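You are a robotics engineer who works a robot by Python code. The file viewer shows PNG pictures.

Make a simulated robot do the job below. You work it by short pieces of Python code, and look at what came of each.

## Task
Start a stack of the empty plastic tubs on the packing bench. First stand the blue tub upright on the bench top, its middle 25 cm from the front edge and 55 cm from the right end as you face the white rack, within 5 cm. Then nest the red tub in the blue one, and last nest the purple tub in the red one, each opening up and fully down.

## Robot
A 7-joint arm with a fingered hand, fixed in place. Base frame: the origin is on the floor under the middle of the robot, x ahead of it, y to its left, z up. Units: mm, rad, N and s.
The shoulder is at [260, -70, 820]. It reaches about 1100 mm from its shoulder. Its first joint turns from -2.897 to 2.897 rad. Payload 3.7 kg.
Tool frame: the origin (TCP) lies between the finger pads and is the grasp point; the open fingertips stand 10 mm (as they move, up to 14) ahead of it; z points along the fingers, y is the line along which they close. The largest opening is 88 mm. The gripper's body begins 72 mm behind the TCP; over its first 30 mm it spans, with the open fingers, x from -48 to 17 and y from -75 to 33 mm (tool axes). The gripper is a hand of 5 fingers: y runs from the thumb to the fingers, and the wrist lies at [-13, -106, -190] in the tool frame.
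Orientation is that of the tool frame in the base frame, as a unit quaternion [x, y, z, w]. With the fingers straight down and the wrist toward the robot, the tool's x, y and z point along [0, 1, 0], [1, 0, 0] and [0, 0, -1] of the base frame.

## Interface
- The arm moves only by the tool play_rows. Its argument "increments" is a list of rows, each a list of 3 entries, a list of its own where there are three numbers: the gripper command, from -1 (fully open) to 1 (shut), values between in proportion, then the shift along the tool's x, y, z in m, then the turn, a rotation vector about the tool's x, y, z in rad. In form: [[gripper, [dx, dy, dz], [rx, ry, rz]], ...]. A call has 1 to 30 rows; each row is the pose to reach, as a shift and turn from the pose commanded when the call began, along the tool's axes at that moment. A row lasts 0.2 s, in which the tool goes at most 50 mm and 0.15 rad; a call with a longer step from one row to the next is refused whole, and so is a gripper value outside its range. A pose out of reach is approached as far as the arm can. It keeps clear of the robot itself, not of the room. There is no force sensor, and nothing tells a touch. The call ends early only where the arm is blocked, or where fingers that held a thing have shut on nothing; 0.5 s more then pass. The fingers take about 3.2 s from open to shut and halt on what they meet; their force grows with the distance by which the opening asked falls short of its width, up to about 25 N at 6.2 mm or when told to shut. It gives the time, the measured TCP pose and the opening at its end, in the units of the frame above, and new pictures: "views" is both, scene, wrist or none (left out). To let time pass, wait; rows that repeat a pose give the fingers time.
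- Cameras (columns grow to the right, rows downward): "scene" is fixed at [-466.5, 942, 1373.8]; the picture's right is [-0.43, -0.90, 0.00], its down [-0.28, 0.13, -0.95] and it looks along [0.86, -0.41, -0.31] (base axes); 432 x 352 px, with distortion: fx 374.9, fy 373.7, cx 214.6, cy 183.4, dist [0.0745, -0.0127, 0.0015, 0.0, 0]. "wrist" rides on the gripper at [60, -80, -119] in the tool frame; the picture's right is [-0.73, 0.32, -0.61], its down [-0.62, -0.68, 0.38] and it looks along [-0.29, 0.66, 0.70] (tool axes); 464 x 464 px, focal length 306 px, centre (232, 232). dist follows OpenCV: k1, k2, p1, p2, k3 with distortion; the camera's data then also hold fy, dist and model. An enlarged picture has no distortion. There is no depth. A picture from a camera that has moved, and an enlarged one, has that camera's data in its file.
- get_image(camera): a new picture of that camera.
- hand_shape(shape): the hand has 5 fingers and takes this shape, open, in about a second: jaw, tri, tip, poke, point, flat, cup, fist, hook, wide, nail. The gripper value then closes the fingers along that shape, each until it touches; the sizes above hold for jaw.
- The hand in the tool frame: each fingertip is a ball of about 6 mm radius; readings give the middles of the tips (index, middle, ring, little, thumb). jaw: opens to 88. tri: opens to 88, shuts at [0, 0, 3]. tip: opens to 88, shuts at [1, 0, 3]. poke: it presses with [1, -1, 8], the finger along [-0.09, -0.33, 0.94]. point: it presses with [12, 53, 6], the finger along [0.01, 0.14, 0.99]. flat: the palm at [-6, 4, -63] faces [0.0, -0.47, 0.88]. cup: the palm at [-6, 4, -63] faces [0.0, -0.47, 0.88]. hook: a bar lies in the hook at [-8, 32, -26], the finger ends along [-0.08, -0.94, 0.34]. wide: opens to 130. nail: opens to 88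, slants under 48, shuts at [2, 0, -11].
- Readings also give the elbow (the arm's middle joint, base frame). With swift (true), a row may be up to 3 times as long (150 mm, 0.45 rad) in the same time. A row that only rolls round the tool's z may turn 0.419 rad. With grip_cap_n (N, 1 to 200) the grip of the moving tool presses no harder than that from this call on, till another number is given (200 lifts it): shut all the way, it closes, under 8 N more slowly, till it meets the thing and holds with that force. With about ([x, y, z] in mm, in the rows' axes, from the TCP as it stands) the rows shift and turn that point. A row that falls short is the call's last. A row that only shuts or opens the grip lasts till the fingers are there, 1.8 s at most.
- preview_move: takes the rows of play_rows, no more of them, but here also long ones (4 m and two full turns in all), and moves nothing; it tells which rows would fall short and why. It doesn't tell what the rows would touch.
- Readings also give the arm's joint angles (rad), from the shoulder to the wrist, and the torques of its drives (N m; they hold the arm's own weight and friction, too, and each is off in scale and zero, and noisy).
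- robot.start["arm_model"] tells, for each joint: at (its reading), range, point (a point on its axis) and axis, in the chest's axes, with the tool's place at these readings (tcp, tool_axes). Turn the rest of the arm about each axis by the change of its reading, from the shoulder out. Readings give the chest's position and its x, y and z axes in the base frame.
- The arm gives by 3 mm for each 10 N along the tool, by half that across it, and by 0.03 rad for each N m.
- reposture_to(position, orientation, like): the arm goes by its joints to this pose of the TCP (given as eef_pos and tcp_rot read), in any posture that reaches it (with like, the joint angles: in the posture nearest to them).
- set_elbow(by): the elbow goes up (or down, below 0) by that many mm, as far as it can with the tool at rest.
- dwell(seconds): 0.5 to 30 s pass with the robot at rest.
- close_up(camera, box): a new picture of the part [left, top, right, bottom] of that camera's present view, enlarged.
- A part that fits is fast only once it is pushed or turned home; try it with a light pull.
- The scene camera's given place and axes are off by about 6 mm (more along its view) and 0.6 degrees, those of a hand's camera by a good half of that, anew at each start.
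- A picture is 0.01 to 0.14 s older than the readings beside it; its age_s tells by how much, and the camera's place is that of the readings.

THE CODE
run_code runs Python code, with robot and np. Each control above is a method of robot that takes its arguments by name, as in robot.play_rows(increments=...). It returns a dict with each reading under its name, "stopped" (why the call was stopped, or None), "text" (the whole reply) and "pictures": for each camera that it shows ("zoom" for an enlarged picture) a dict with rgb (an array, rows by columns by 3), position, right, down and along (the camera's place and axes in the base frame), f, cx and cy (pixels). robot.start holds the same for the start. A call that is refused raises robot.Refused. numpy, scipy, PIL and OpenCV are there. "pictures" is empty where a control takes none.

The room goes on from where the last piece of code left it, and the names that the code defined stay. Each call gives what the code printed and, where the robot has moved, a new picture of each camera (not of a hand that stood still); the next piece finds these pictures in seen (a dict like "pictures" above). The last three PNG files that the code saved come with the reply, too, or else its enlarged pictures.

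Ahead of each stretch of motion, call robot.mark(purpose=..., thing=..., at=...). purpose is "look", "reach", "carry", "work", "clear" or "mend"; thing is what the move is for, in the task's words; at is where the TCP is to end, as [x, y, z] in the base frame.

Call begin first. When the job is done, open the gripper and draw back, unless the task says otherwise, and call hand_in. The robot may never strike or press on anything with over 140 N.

Request:
begin()

```text
The code runs in /workdir/runs/start0.
time_s: 0.0
eef_pos: [446.7, 181.9, 1292.6]
tcp_rot: [0.706, 0.708, 0.0, 0.001]
grip_width: 87.6
shape: jaw
fingertips: [[5.6, 48.9, 1.8], [-8.4, 50.3, 3.4], [-23.6, 49.8, -0.5], [-36.9, 48.4, -15.9], [0.1, -50.7, 1.4]]
joint angles: [0.017, -0.492, 0.56, 1.475, -0.072, 1.531, 0.543]
joint torques: [0.06, 5.67, -2.89, -7.99, -0.21, -0.54, -0.05]
elbow: [70.7, -42.3, 1248.5]
chest position: [260.9, 1.0, 820.8]
chest axes: [[1.0, 0.0004, -0.0006], [-0.0004, 1.0, 0.0], [0.0006, 0.0, 1.0]]
at 0 s; pictures: scene, wrist
```

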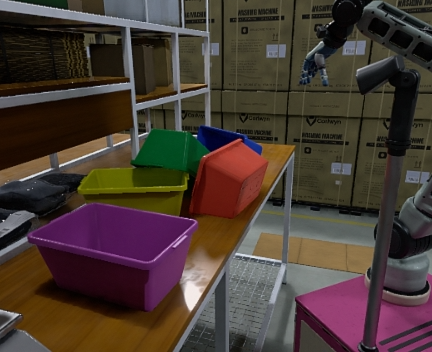

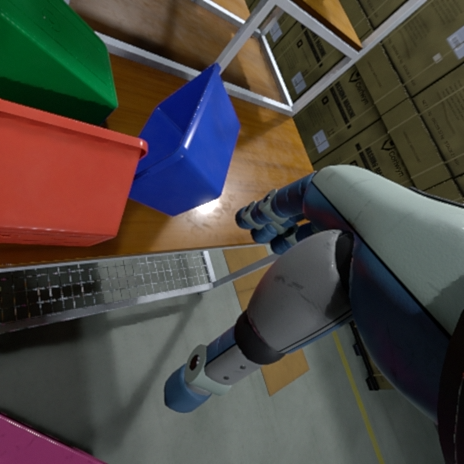

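```python
import json
print(robot.start.keys())
print(robot.start['text'])
print(robot.start['arm_model'])
for k,v in robot.start['pictures'].items():
    print(k,{a:b for a,b in v.items() if a!='rgb'})
r=robot.close_up(camera='scene',box=[120,100,310,255])
print({a:b for a,b in r['pictures']['zoom'].items() if a!='rgb'}, r['pictures']['zoom']['rgb'].shape)
r2=robot.close_up(camera='scene',box=[0,150,240,345])
r3=robot.close_up(camera='wrist',box=[0,0,320,320])
```

```text
dict_keys(['stopped', 'text', 'time_s', 'eef_pos', 'tcp_rot', 'grip_width', 'shape', 'fingertips', 'joint angles', 'joint torques', 'elbow', 'chest position', 'chest axes', 'pictures', 'arm_model'])
time_s: 0.0
eef_pos: [446.7, 181.9, 1292.6]
tcp_rot: [0.706, 0.708, 0.0, 0.001]
grip_width: 87.6
shape: jaw
fingertips: [[5.6, 48.9, 1.8], [-8.4, 50.3, 3.4], [-23.6, 49.8, -0.5], [-36.9, 48.4, -15.9], [0.1, -50.7, 1.4]]
joint angles: [0.017, -0.492, 0.56, 1.475, -0.072, 1.531, 0.543]
joint torques: [0.06, 5.67, -2.89, -7.99, -0.21, -0.54, -0.05]
elbow: [70.7, -42.3, 1248.5]
chest position: [260.9, 1.0, 820.8]
chest axes: [[1.0, 0.0004, -0.0006], [-0.0004, 1.0, 0.0], [0.0006, 0.0, 1.0]]
{'at': [0.01833, -0.49236, 0.56095, 1.47515, -0.07208, 1.53013, 0.54297], 'range': [[-2.86234, 2.86234], [-1.46608, 2.05949], [-2.56563, 2.56563], [0.03491, 2.56563], [-2.86234, 2.86234], [-2.00713, 2.00713], [-3.00197, 3.00197]], 'point': [[-0.4, -70.0, -159.5], [-0.5, -70.0, 0.5], [-66.7, -68.8, 123.7], [-189.5, -44.3, 428.1], [-118.7, 22.4, 527.1], [80.1, 167.7, 663.0], [122.3, 167.7, 607.1]], 'axis': [[0.0006, 0.0, -1.0], [0.0183, 0.9998, 0.0], [-0.4732, 0.0087, 0.8809], [-0.4531, 0.8552, -0.2518], [0.7069, 0.5167, 0.483], [-0.4128, 0.8559, -0.3116], [0.6027, 0.0001, -0.798]], 'slides': [False, False, False, False, False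, False, False], 'tcp': [186.2, 180.3, 473.3], 'tool_axes': [[-0.0006, 1.0, -0.0003], [1.0, 0.0006, 0.0011], [0.0011, -0.0003, -1.0]]}
scene {'position': array([-466.5,  942. , 1373.8]), 'right': array([-0.4276, -0.904 ,  0.    ]), 'down': array([-0.2841,  0.1344, -0.9493]), 'along': array([ 0.8582, -0.4059, -0.3143]), 'f': 374.9, 'cx': 214.6, 'cy': 183.4, 'fy': 373.7, 'dist': array([ 0.0745, -0.0127,  0.0015,  0.    ,  0.    ]), 'model': 'radial', 'age_s': 0.087}
wrist {'position': array([ 366.5,  239.8, 1409.6]), 'right': array([ 0.3225, -0.7265,  0.6069]), 'down': array([-0.681 , -0.6233, -0.3842]), 'along': array([ 0.6574, -0.2894, -0.6957]), 'f': 305.9, 'cx': 232.0, 'cy': 232.0, 'age_s': 0.024}
{'position': array([-466.5,  942. , 1373.8]), 'right': array([-0.4276, -0.904 ,  0.    ]), 'down': array([-0.2841,  0.1344, -0.9493]), 'along': array([ 0.8582, -0.4059, -0.3143]), 'f': 845.0, 'cx': 215.0, 'cy': 187.9, 'age_s': 0.087} (349, 432, 3)
at 0 s; pictures: 002_zoom.png, 003_zoom.png, 004_zoom.png
```

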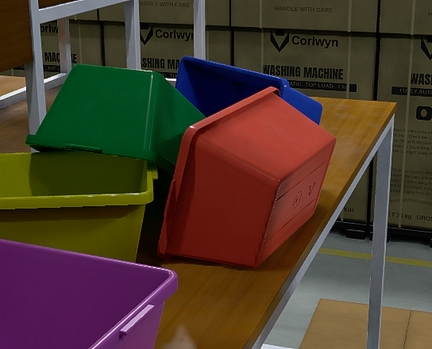

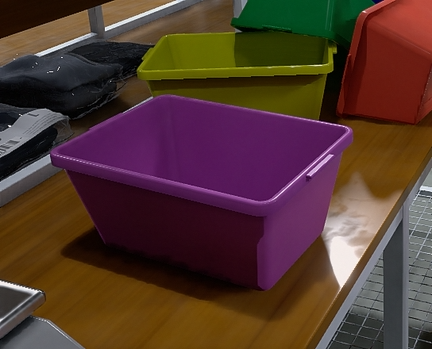

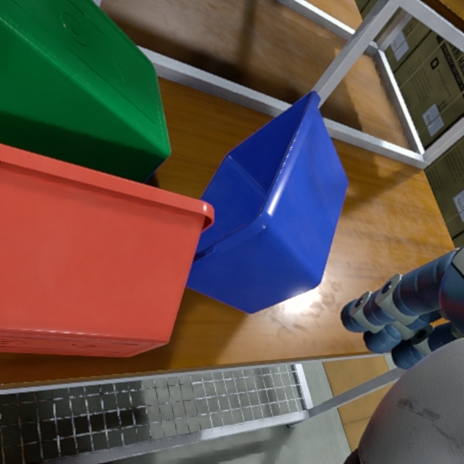

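```python
import cv2, os
from PIL import Image
from scipy.spatial.transform import Rotation as Rot
def mosaic(camera, region, scale, name=None):
    # undistorted mosaic from close-ups
    W,H=(432,352) if camera=='scene' else (464,464)
    f0,cx0,cy0=(374.9,214.6,183.4) if camera=='scene' else (305.9,232,232)
    l,t,r,b=region
    F=f0*scale; CX=(cx0-l)*scale; CY=(cy0-t)*scale
    out=np.zeros((int((b-t)*scale),int((r-l)*scale),3),np.uint8)
    tw,th=W/scale,H/scale
    nx=int(np.ceil((r-l-4)/(tw-4))); ny=int(np.ceil((b-t-4)/(th-4)))
    cam=None
    for x in np.linspace(l,max(l,r-tw),nx):
        for y in np.linspace(t,max(t,b-th),ny):
            p=robot.close_up(camera=camera,box=[float(x),float(y),float(min(W,x+tw)),float(min(H,y+th))])['pictures']['zoom']
            s=F/p['f']
            M=np.array([[s,0,CX-s*p['cx']],[0,s,CY-s*p['cy']]])
            # pixel-centre convention
            M[0,2]+=0.5*s-0.5; M[1,2]+=0.5*s-0.5
            w=cv2.warpAffine(p['rgb'],M,(out.shape[1],out.shape[0]),flags=cv2.INTER_LINEAR,borderMode=cv2.BORDER_REPLICATE)
            m=cv2.warpAffine(np.ones(p['rgb'].shape[:2],np.uint8),M,(out.shape[1],out.shape[0]),flags=cv2.INTER_NEAREST)
            out[m>0]=w[m>0]; cam=p
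    c=dict(position=cam['position'],right=cam['right'],down=cam['down'],along=cam['along'],f=F,cx=CX,cy=CY,rgb=out)
    if name: Image.fromarray(out).save(name)
    return c
S0=mosaic('scene',[0,90,320,352],4,'S0.png')
W0=mosaic('wrist',[0,0,464,464],3,'W0.png')
print(os.getcwd())
```

```text
/workdir/runs/start0
at 0 s; pictures: S0.png, W0.png
```

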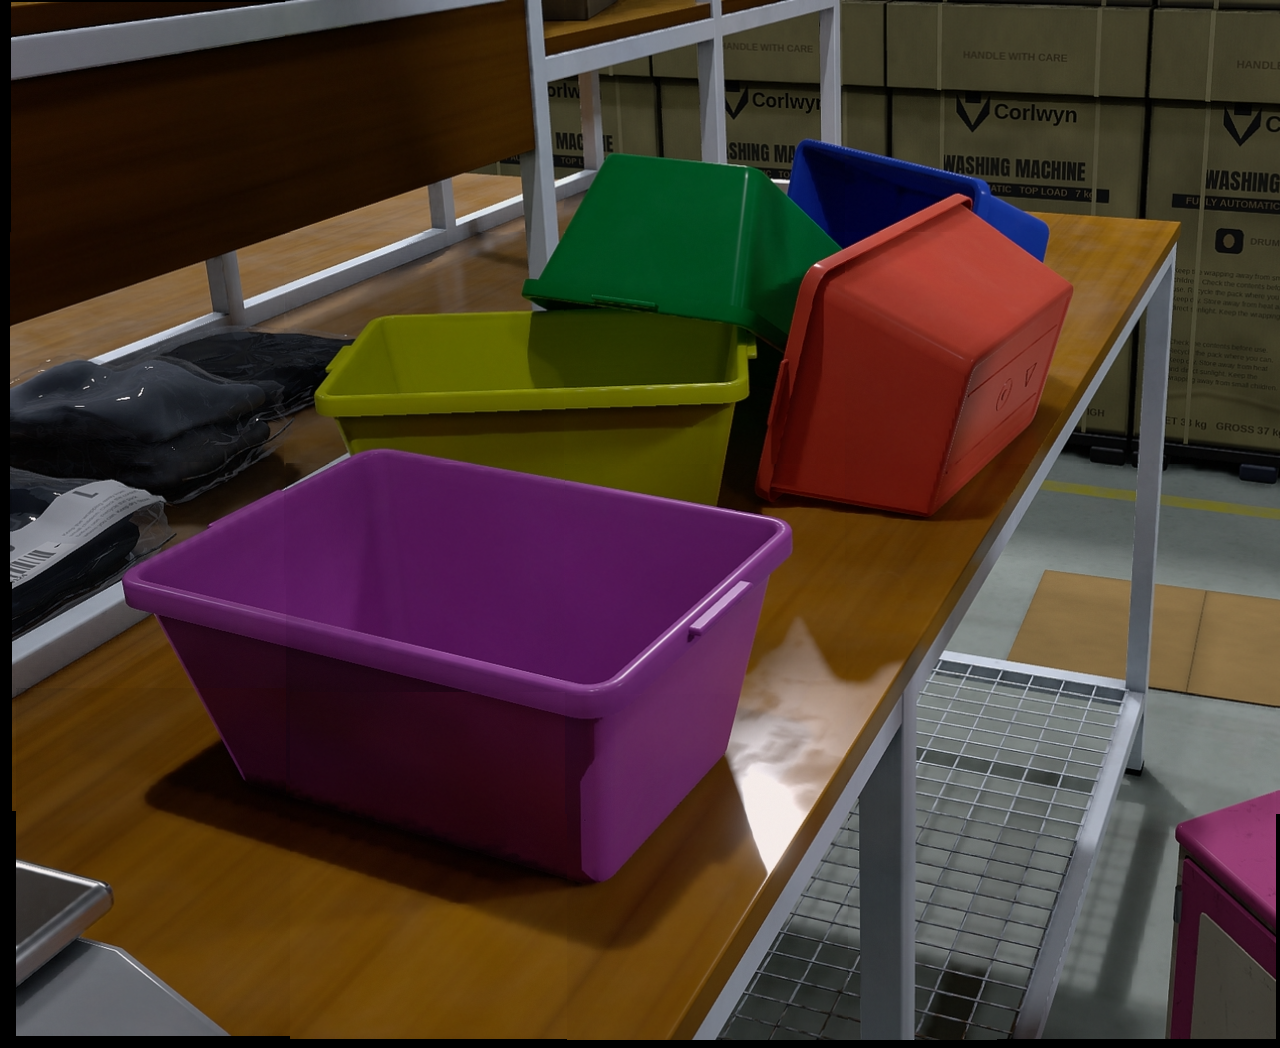

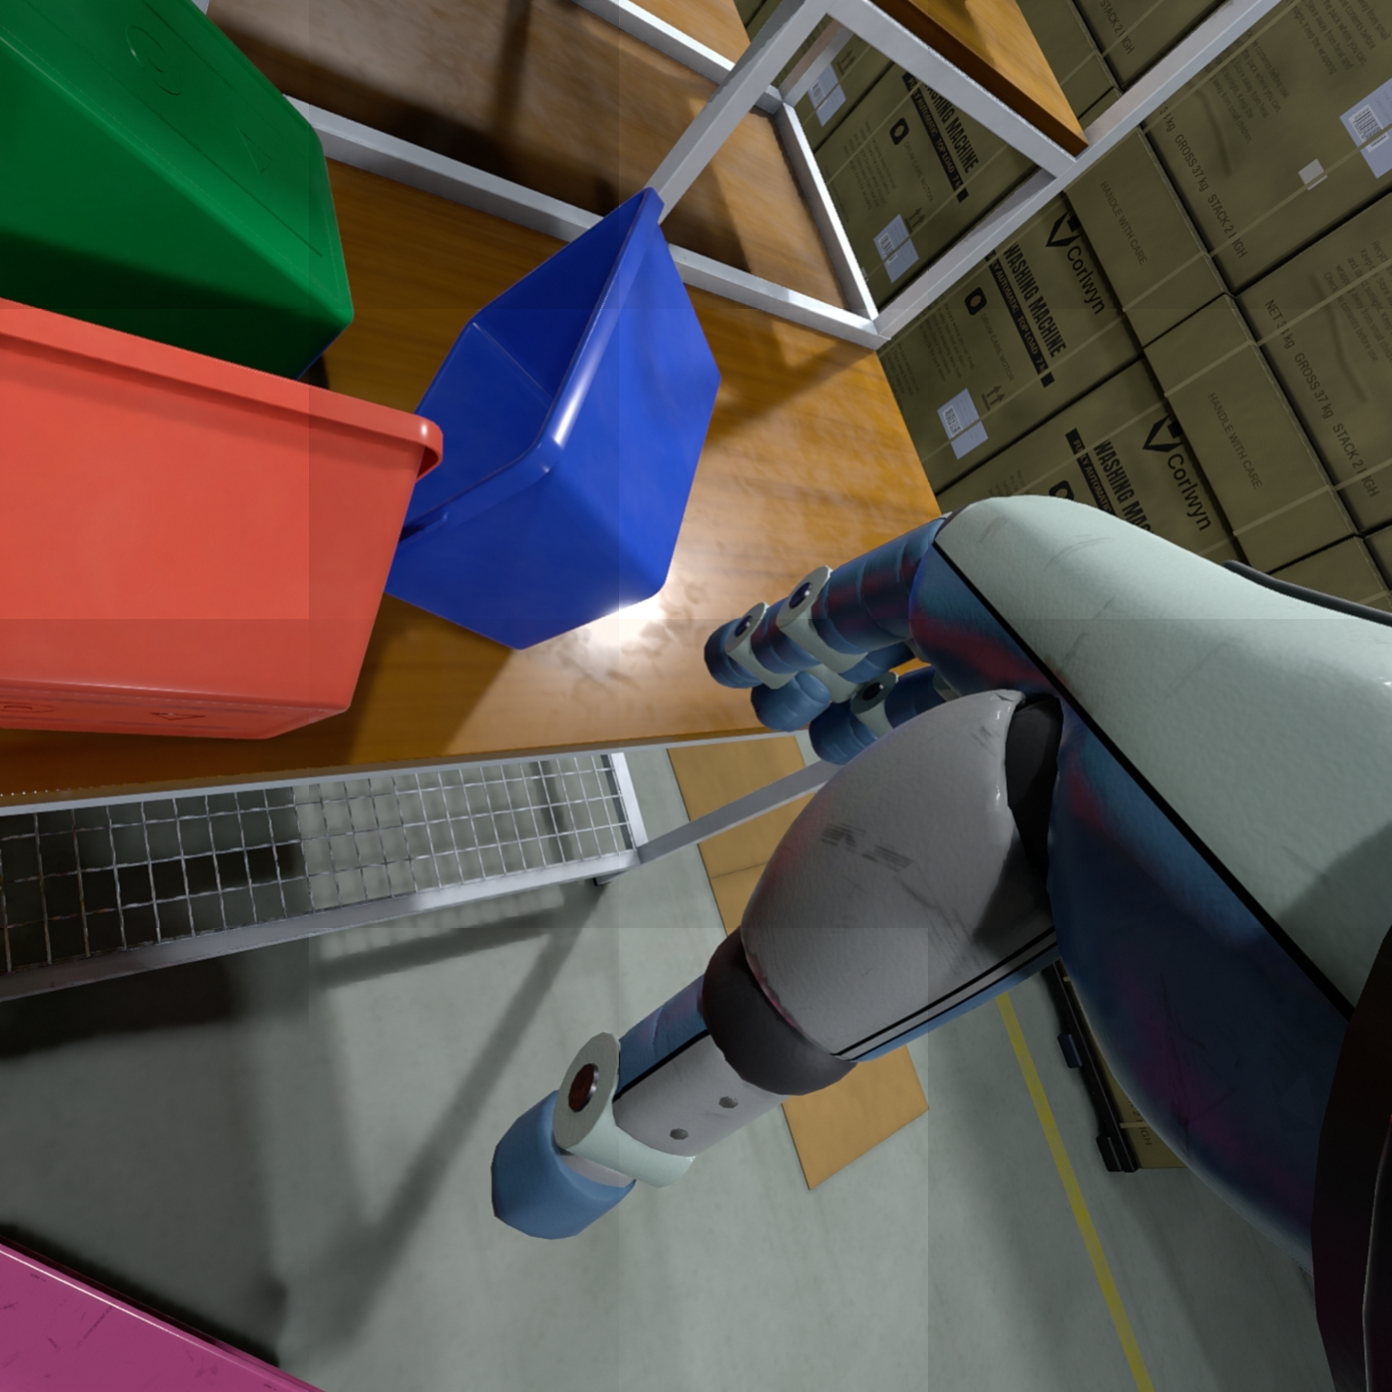

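```python
np.set_printoptions(precision=3,suppress=True,linewidth=160)
def ray(c,u,v):
    d=c['along']+c['right']*(u-c['cx'])/c['f']+c['down']*(v-c['cy'])/c['f']
    return d/np.linalg.norm(d)
def proj(c,P):
    P=np.atleast_2d(P)-c['position']
    z=P@c['along']
    return np.stack([c['cx']+c['f']*(P@c['right'])/z,c['cy']+c['f']*(P@c['down'])/z],-1)
def onz(c,u,v,z):
    d=ray(c,u,v); return c['position']+d*(z-c['position'][2])/d[2]
def tri(*obs):
    A=np.zeros((3,3));b=np.zeros(3)
    for c,u,v in obs:
        d=ray(c,u,v);M=np.eye(3)-np.outer(d,d);A+=M;b+=M@c['position']
    P=np.linalg.solve(A,b)
    return P,[float(np.round(np.linalg.norm(np.cross(P-c['position'],ray(c,u,v))),1)) for c,u,v in obs]
def crop(c,box,s,name,gamma=1.0,img=None,step=20):
    l,t,r,b=box
    im=(c['rgb'] if img is None else img)[t:b,l:r]
    im=(255*(im/255.)**gamma).astype(np.uint8)
    im=cv2.resize(im,None,fx=s,fy=s,interpolation=cv2.INTER_CUBIC)
    for x in range((l//step+1)*step,r,step):
        cv2.line(im,(int((x-l)*s),0),(int((x-l)*s),8),(255,255,255),1);cv2.putText(im,str(x),(int((x-l)*s)-12,20),0,0.35,(255,255,255),1)
    for y in range((t//step+1)*step,b,step):
        cv2.line(im,(0,int((y-t)*s)),(8,int((y-t)*s)),(255,255,255),1);cv2.putText(im,str(y),(10,int((y-t)*s)+4),0,0.35,(255,255,255),1)
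    Image.fromarray(im).save(name)
print('red top rim corner',tri((S0,965,197),(W0,435,432)))
print('red top bottom corner',tri((S0,1072,287),(W0,347,708)))
print('blue top near rim',tri((S0,982,183),(W0,548,455)))
print('blue top far rim',tri((S0,803,141),(W0,652,190)))
print('blue bottom top corner',tri((S0,1048,226),(W0,662,590)))
print('leg foot',tri((S0,1135,772),(W0,600,882)))
print('rack corner',tri((S0,832,197),(W0,878,348)))
def plane(c,p,q):
    n=np.cross(ray(c,*p),ray(c,*q));n/=np.linalg.norm(n);return n,n@c['position']
for z in (780,800,820,840,860):
    print(z,onz(S0,1180,222,z),onz(S0,672,1035,z),onz(W0,0,795,z),onz(W0,760,729,z),onz(W0,878,350,z),onz(W0,942,512,z))
crop(S0,[760,120,1200,540],3,'c1.png',0.7)
crop(S0,[560,600,1000,1040],3,'c2.png',0.7)
crop(W0,[340,160,780,680],2.5,'c3.png',0.7)
```

```text
red top rim corner (array([ 687.502,  284.468, 1097.638]), [6.9, 6.9])
red top bottom corner (array([ 582.121,  235.861, 1036.225]), [6.3, 6.3])
blue top near rim (array([ 728.721,  241.593, 1098.472]), [8.7, 8.7])
blue top far rim (array([1011.548,  301.479, 1095.257]), [11.2, 11.2])
blue bottom top corner (array([ 770.59 ,  140.374, 1041.01 ]), [7.9, 7.9])
leg foot (array([1148.166, -298.527,   70.293]), [7.0, 7.0])
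rack corner (array([1560.943,   12.221,  902.314]), [19.0, 19.0])
780 [1696.267 -726.153  780.   ] [170.283 752.228 780.   ] [544.925 341.988 780.   ] [ 984.976 -102.257  780.   ] [1797.035  -50.483  780.   ] [1582.109 -256.133  780.   ]
800 [1623.422 -669.968  800.   ] [148.835 758.62  800.   ] [539.257 338.742 800.   ] [965.329 -91.391 800.   ] [1751.592  -41.262  800.   ] [1543.493 -240.379  800.   ]
820 [1550.577 -613.782  820.   ] [127.387 765.011 820.   ] [533.589 335.495 820.   ] [945.683 -80.525 820.   ] [1706.149  -32.04   820.   ] [1504.878 -224.625  820.   ]
840 [1477.732 -557.596  840.   ] [105.94  771.403 840.   ] [527.921 332.249 840.   ] [926.036 -69.659 840.   ] [1660.707  -22.819  840.   ] [1466.263 -208.871  840.   ]
860 [1404.887 -501.411  860.   ] [ 84.492 777.795 860.   ] [522.254 329.003 860.   ] [906.39  -58.793 860.   ] [1615.264  -13.598  860.   ] [1427.647 -193.118  860.   ]
at 0 s; pictures: c1.png, c2.png, c3.png
```

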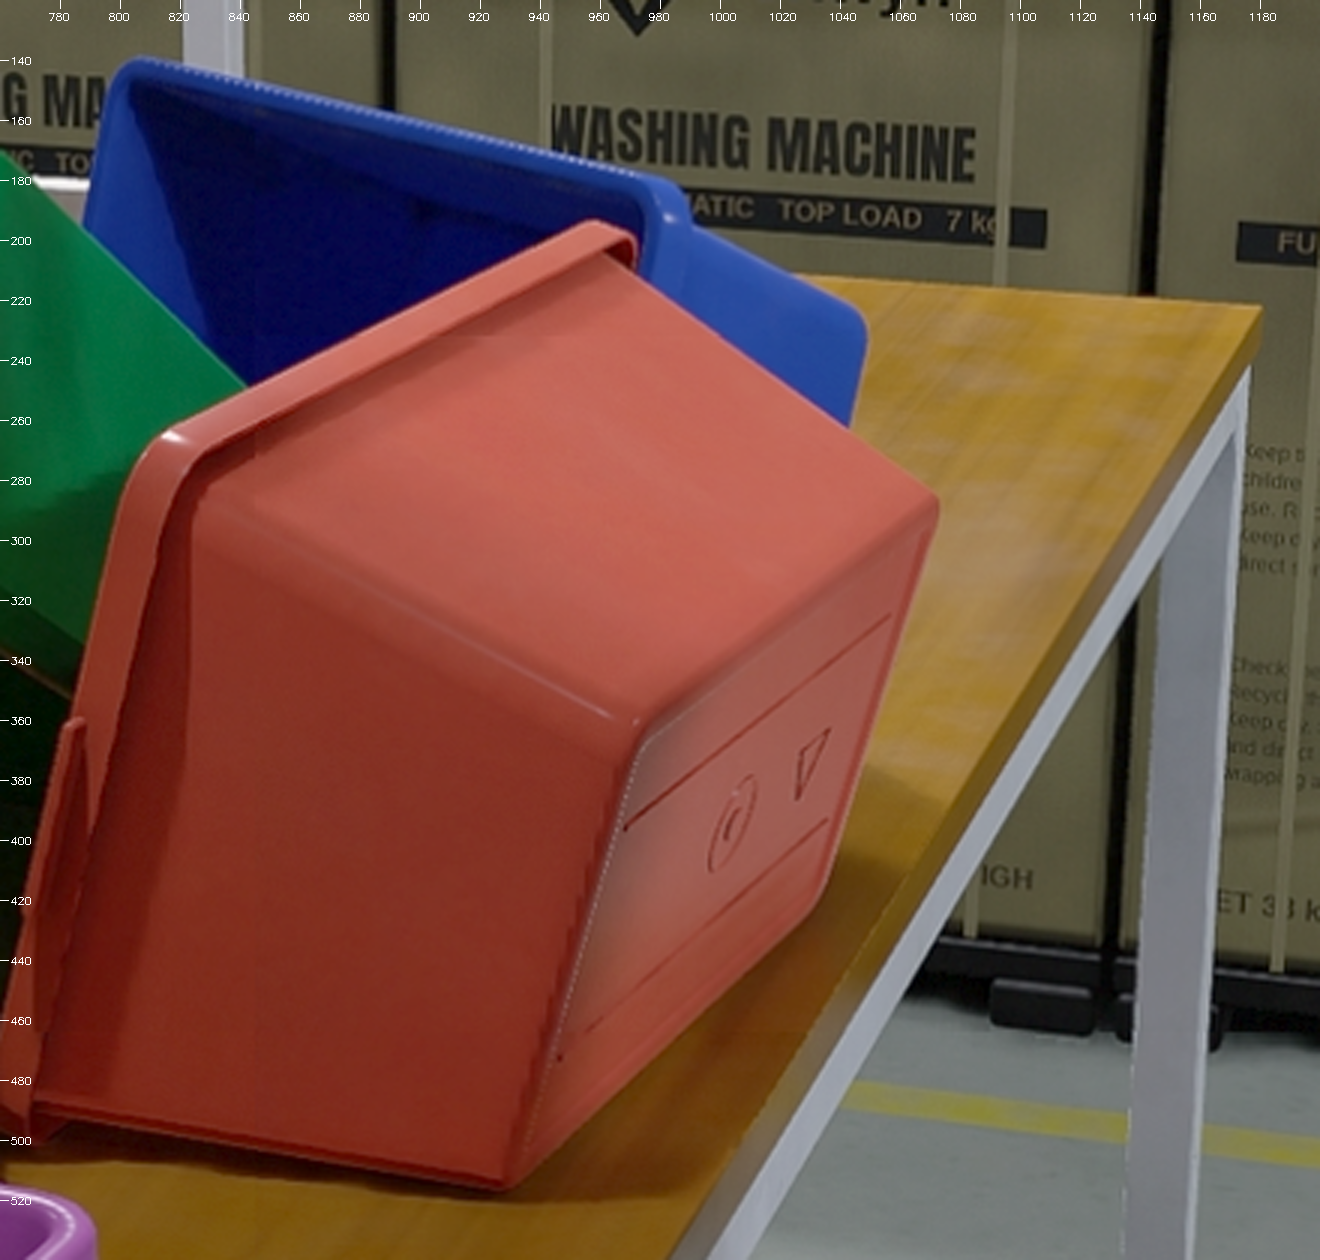

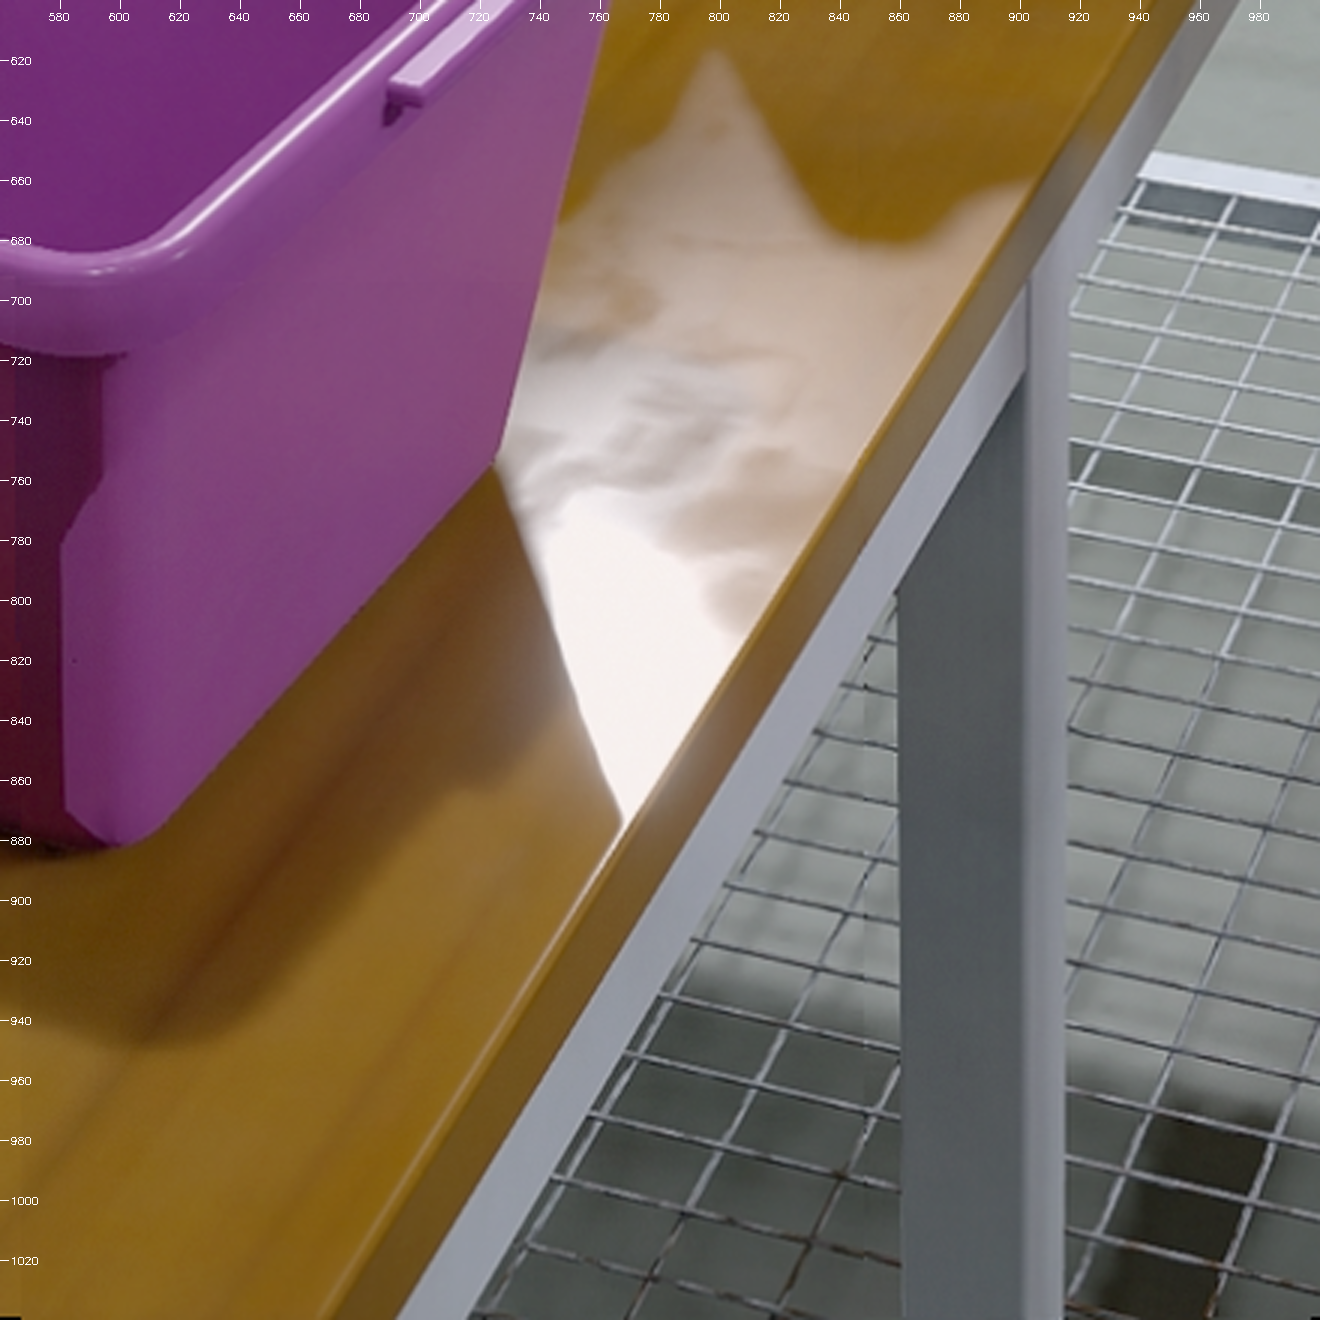

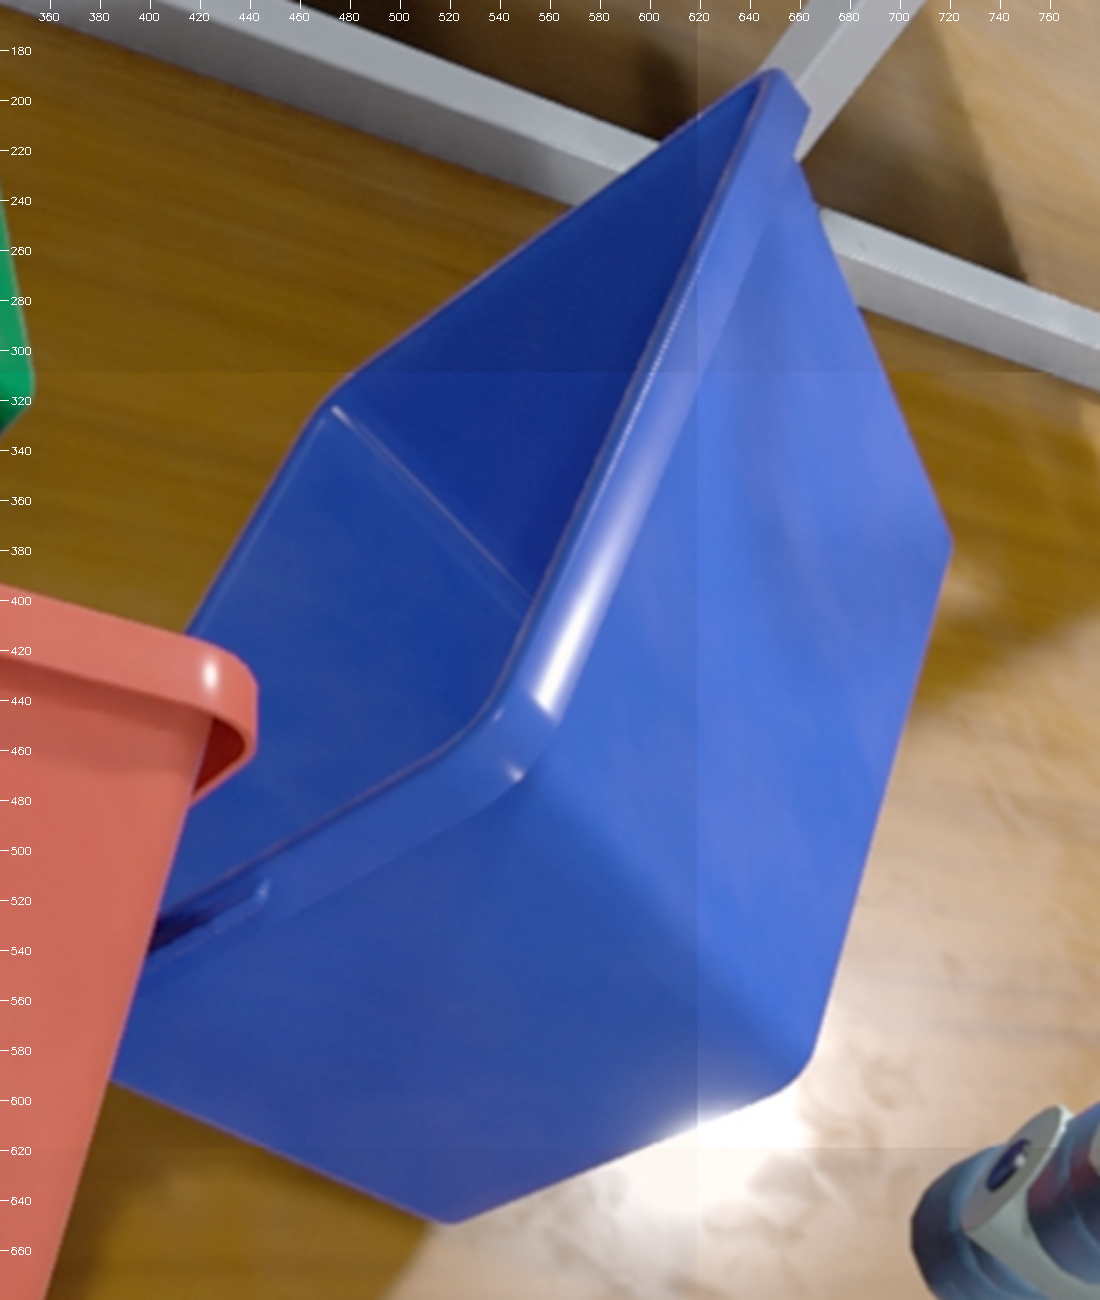

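```python
SF=mosaic('scene',[0,0,432,352],4,'SF.png')
SH=mosaic('scene',[285,35,357,94],6)
def pose(r): return np.array(r['eef_pos'],float),Rot.from_quat(r['tcp_rot']).as_matrix()
p0,R0=pose(robot.start)
tips=np.array(robot.start['fingertips'])@R0.T+p0
im=SH['rgb'].copy()
for q in proj(SH,tips): cv2.circle(im,(int(q[0]),int(q[1])),1,(255,0,0),-1)
print(proj(SH,tips),SH['rgb'].shape)
crop(SH,[60,150,320,340],4,'c1.png',0.6,im,10)
im=W0['rgb'].copy()
for q in proj(W0,tips): cv2.circle(im,(int(q[0]),int(q[1])),3,(255,0,0),-1)
crop(W0,[450,560,1000,1280],1.5,'c2.png',0.7,im,50)
```

```text
[[103.187 315.423]
 [123.078 317.552]
 [147.756 308.943]
 [172.307 277.791]
 [243.939 327.969]] (354, 432, 3)
at 0 s; pictures: SF.png, c1.png, c2.png
```

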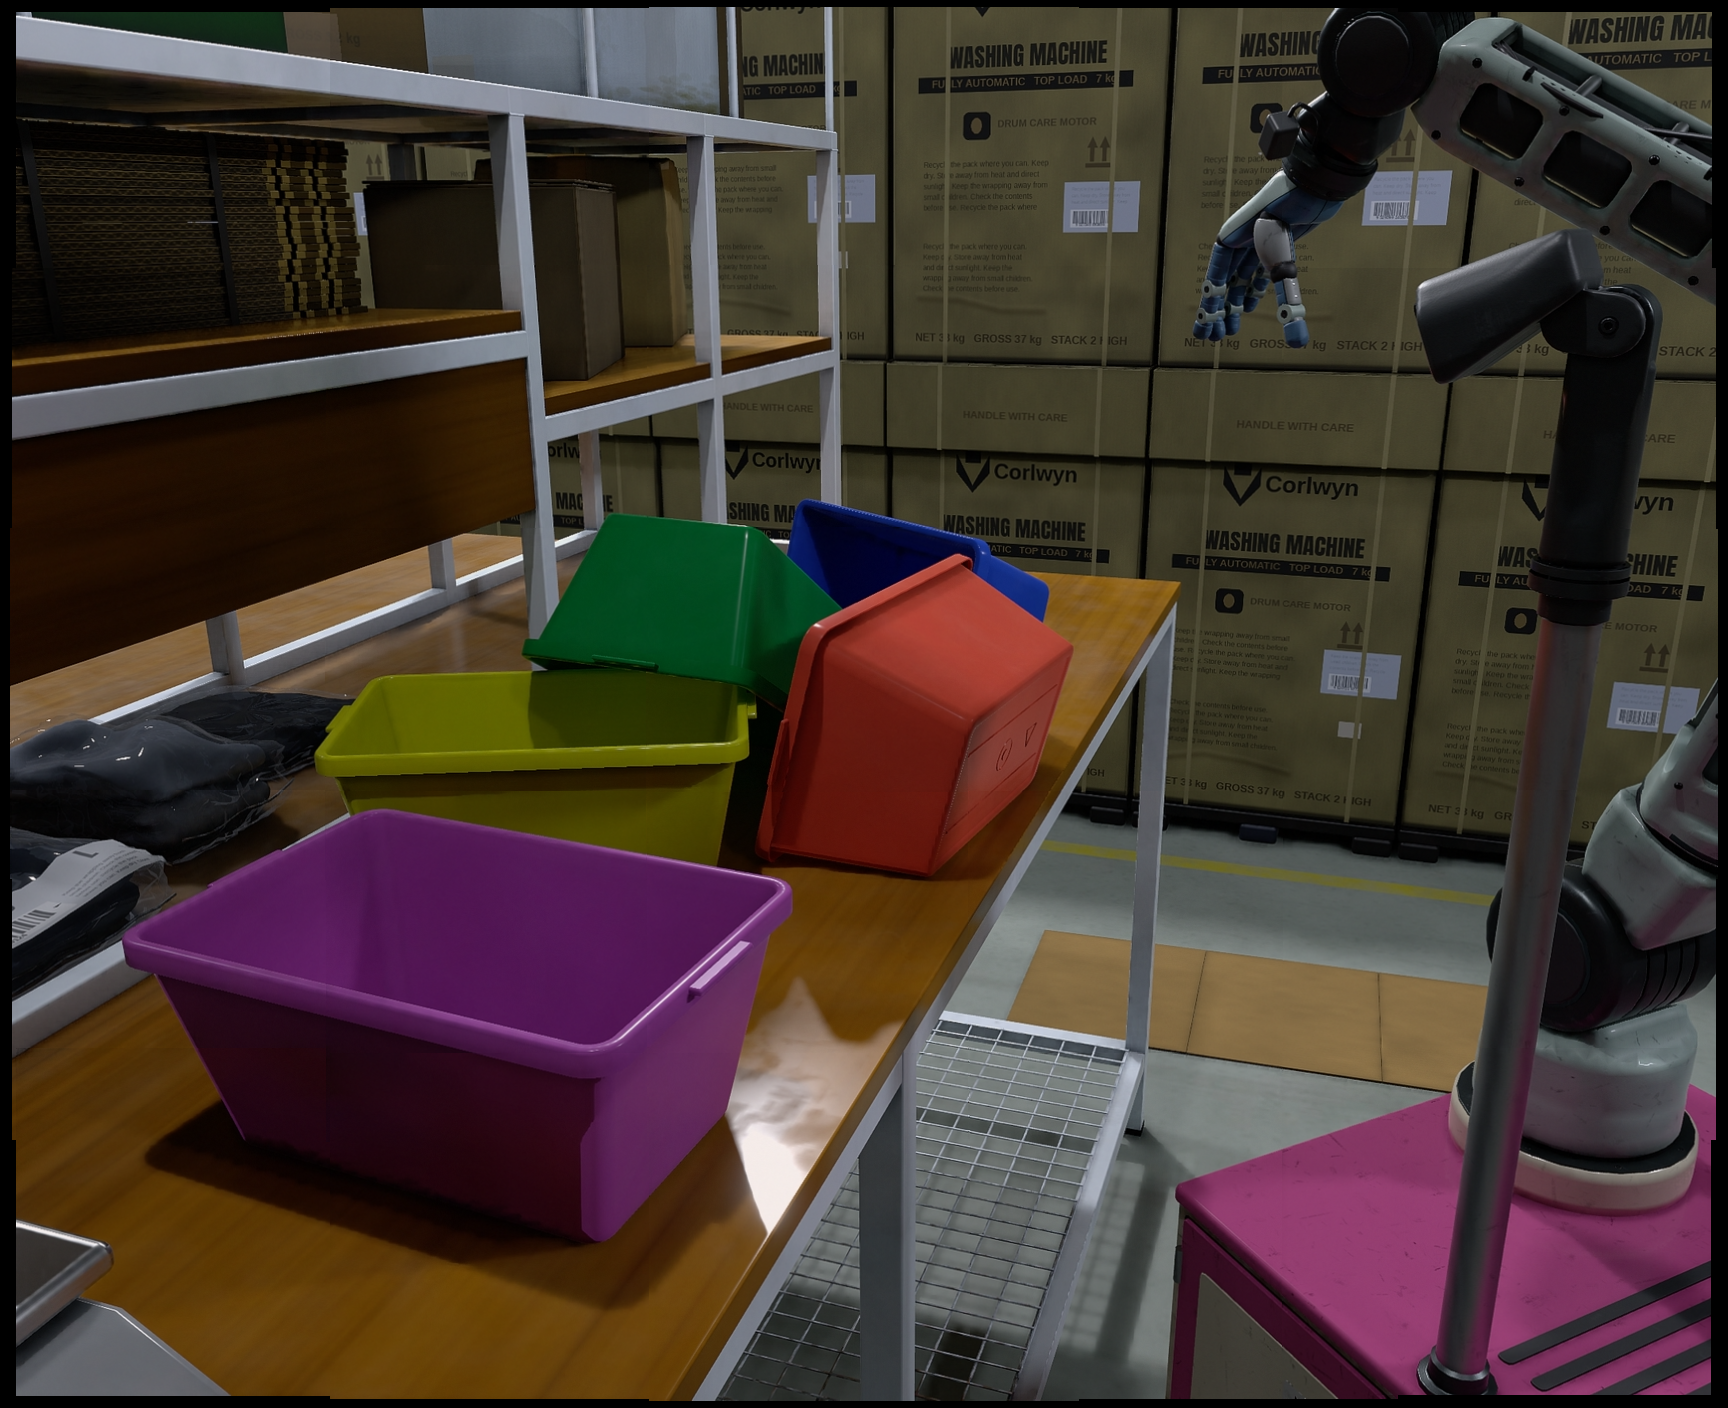

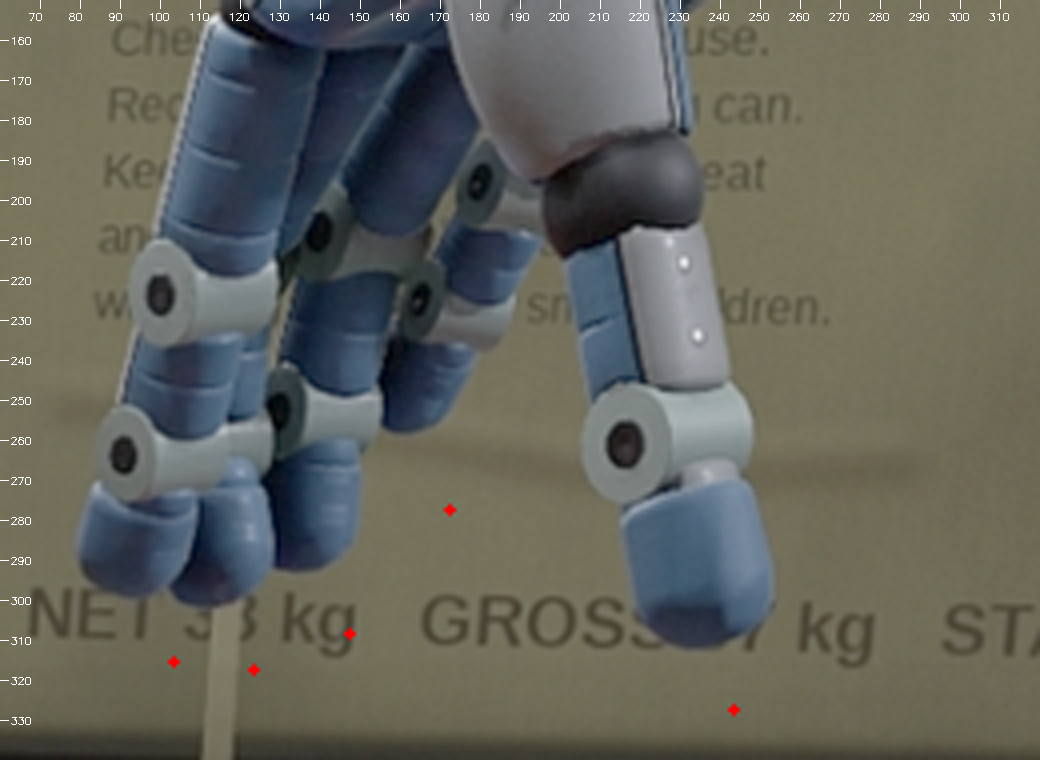

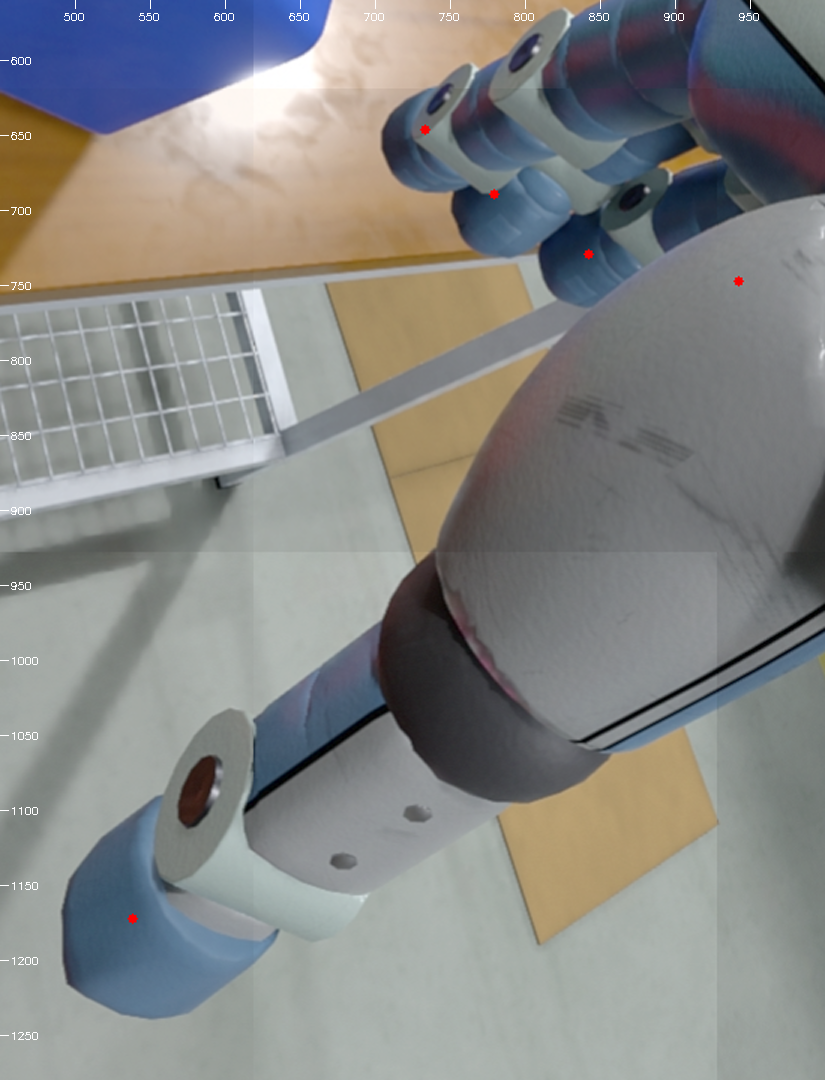

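```python
def seg(c,col):
    hsv=cv2.cvtColor(cv2.GaussianBlur(c['rgb'],(3,3),0),cv2.COLOR_RGB2HSV).astype(int)
    h,s,v=hsv[...,0],hsv[...,1],hsv[...,2]
    m={'red':((h<7)|(h>175))&(s>90)&(v>35),'blue':(h>108)&(h<125)&(s>130)&(v>30),'purple':(h>135)&(h<174)&(s>60)&(v>25),
       'green':(h>55)&(h<85)&(s>120)&(v>12),'yellow':(h>23)&(h<35)&(s>190)&(v>30)}[col].astype(np.uint8)
    m=cv2.morphologyEx(m,cv2.MORPH_OPEN,np.ones((5,5),np.uint8))
    m=cv2.morphologyEx(m,cv2.MORPH_CLOSE,np.ones((5,5),np.uint8))
    cs,_=cv2.findContours(m,cv2.RETR_EXTERNAL,cv2.CHAIN_APPROX_NONE)
    if not cs: return np.zeros((0,2))
    k=max(cs,key=cv2.contourArea)
    return k[:,0,:].astype(float)
for nm,c in (('c1.png',S0),('c2.png',W0)):
    im=c['rgb'].copy()
    for col in ('red','blue','purple','green','yellow'):
        k=seg(c,col)
        for q in k[::4]: cv2.circle(im,(int(q[0]),int(q[1])),1,(255,255,255),-1)
    Image.fromarray(im[:900,:1200]).save(nm)
crop(W0,[0,660,860,1010],1.6,'c3.png',0.7,None,50)
```

```text
at 0 s; pictures: c1.png, c2.png, c3.png
```

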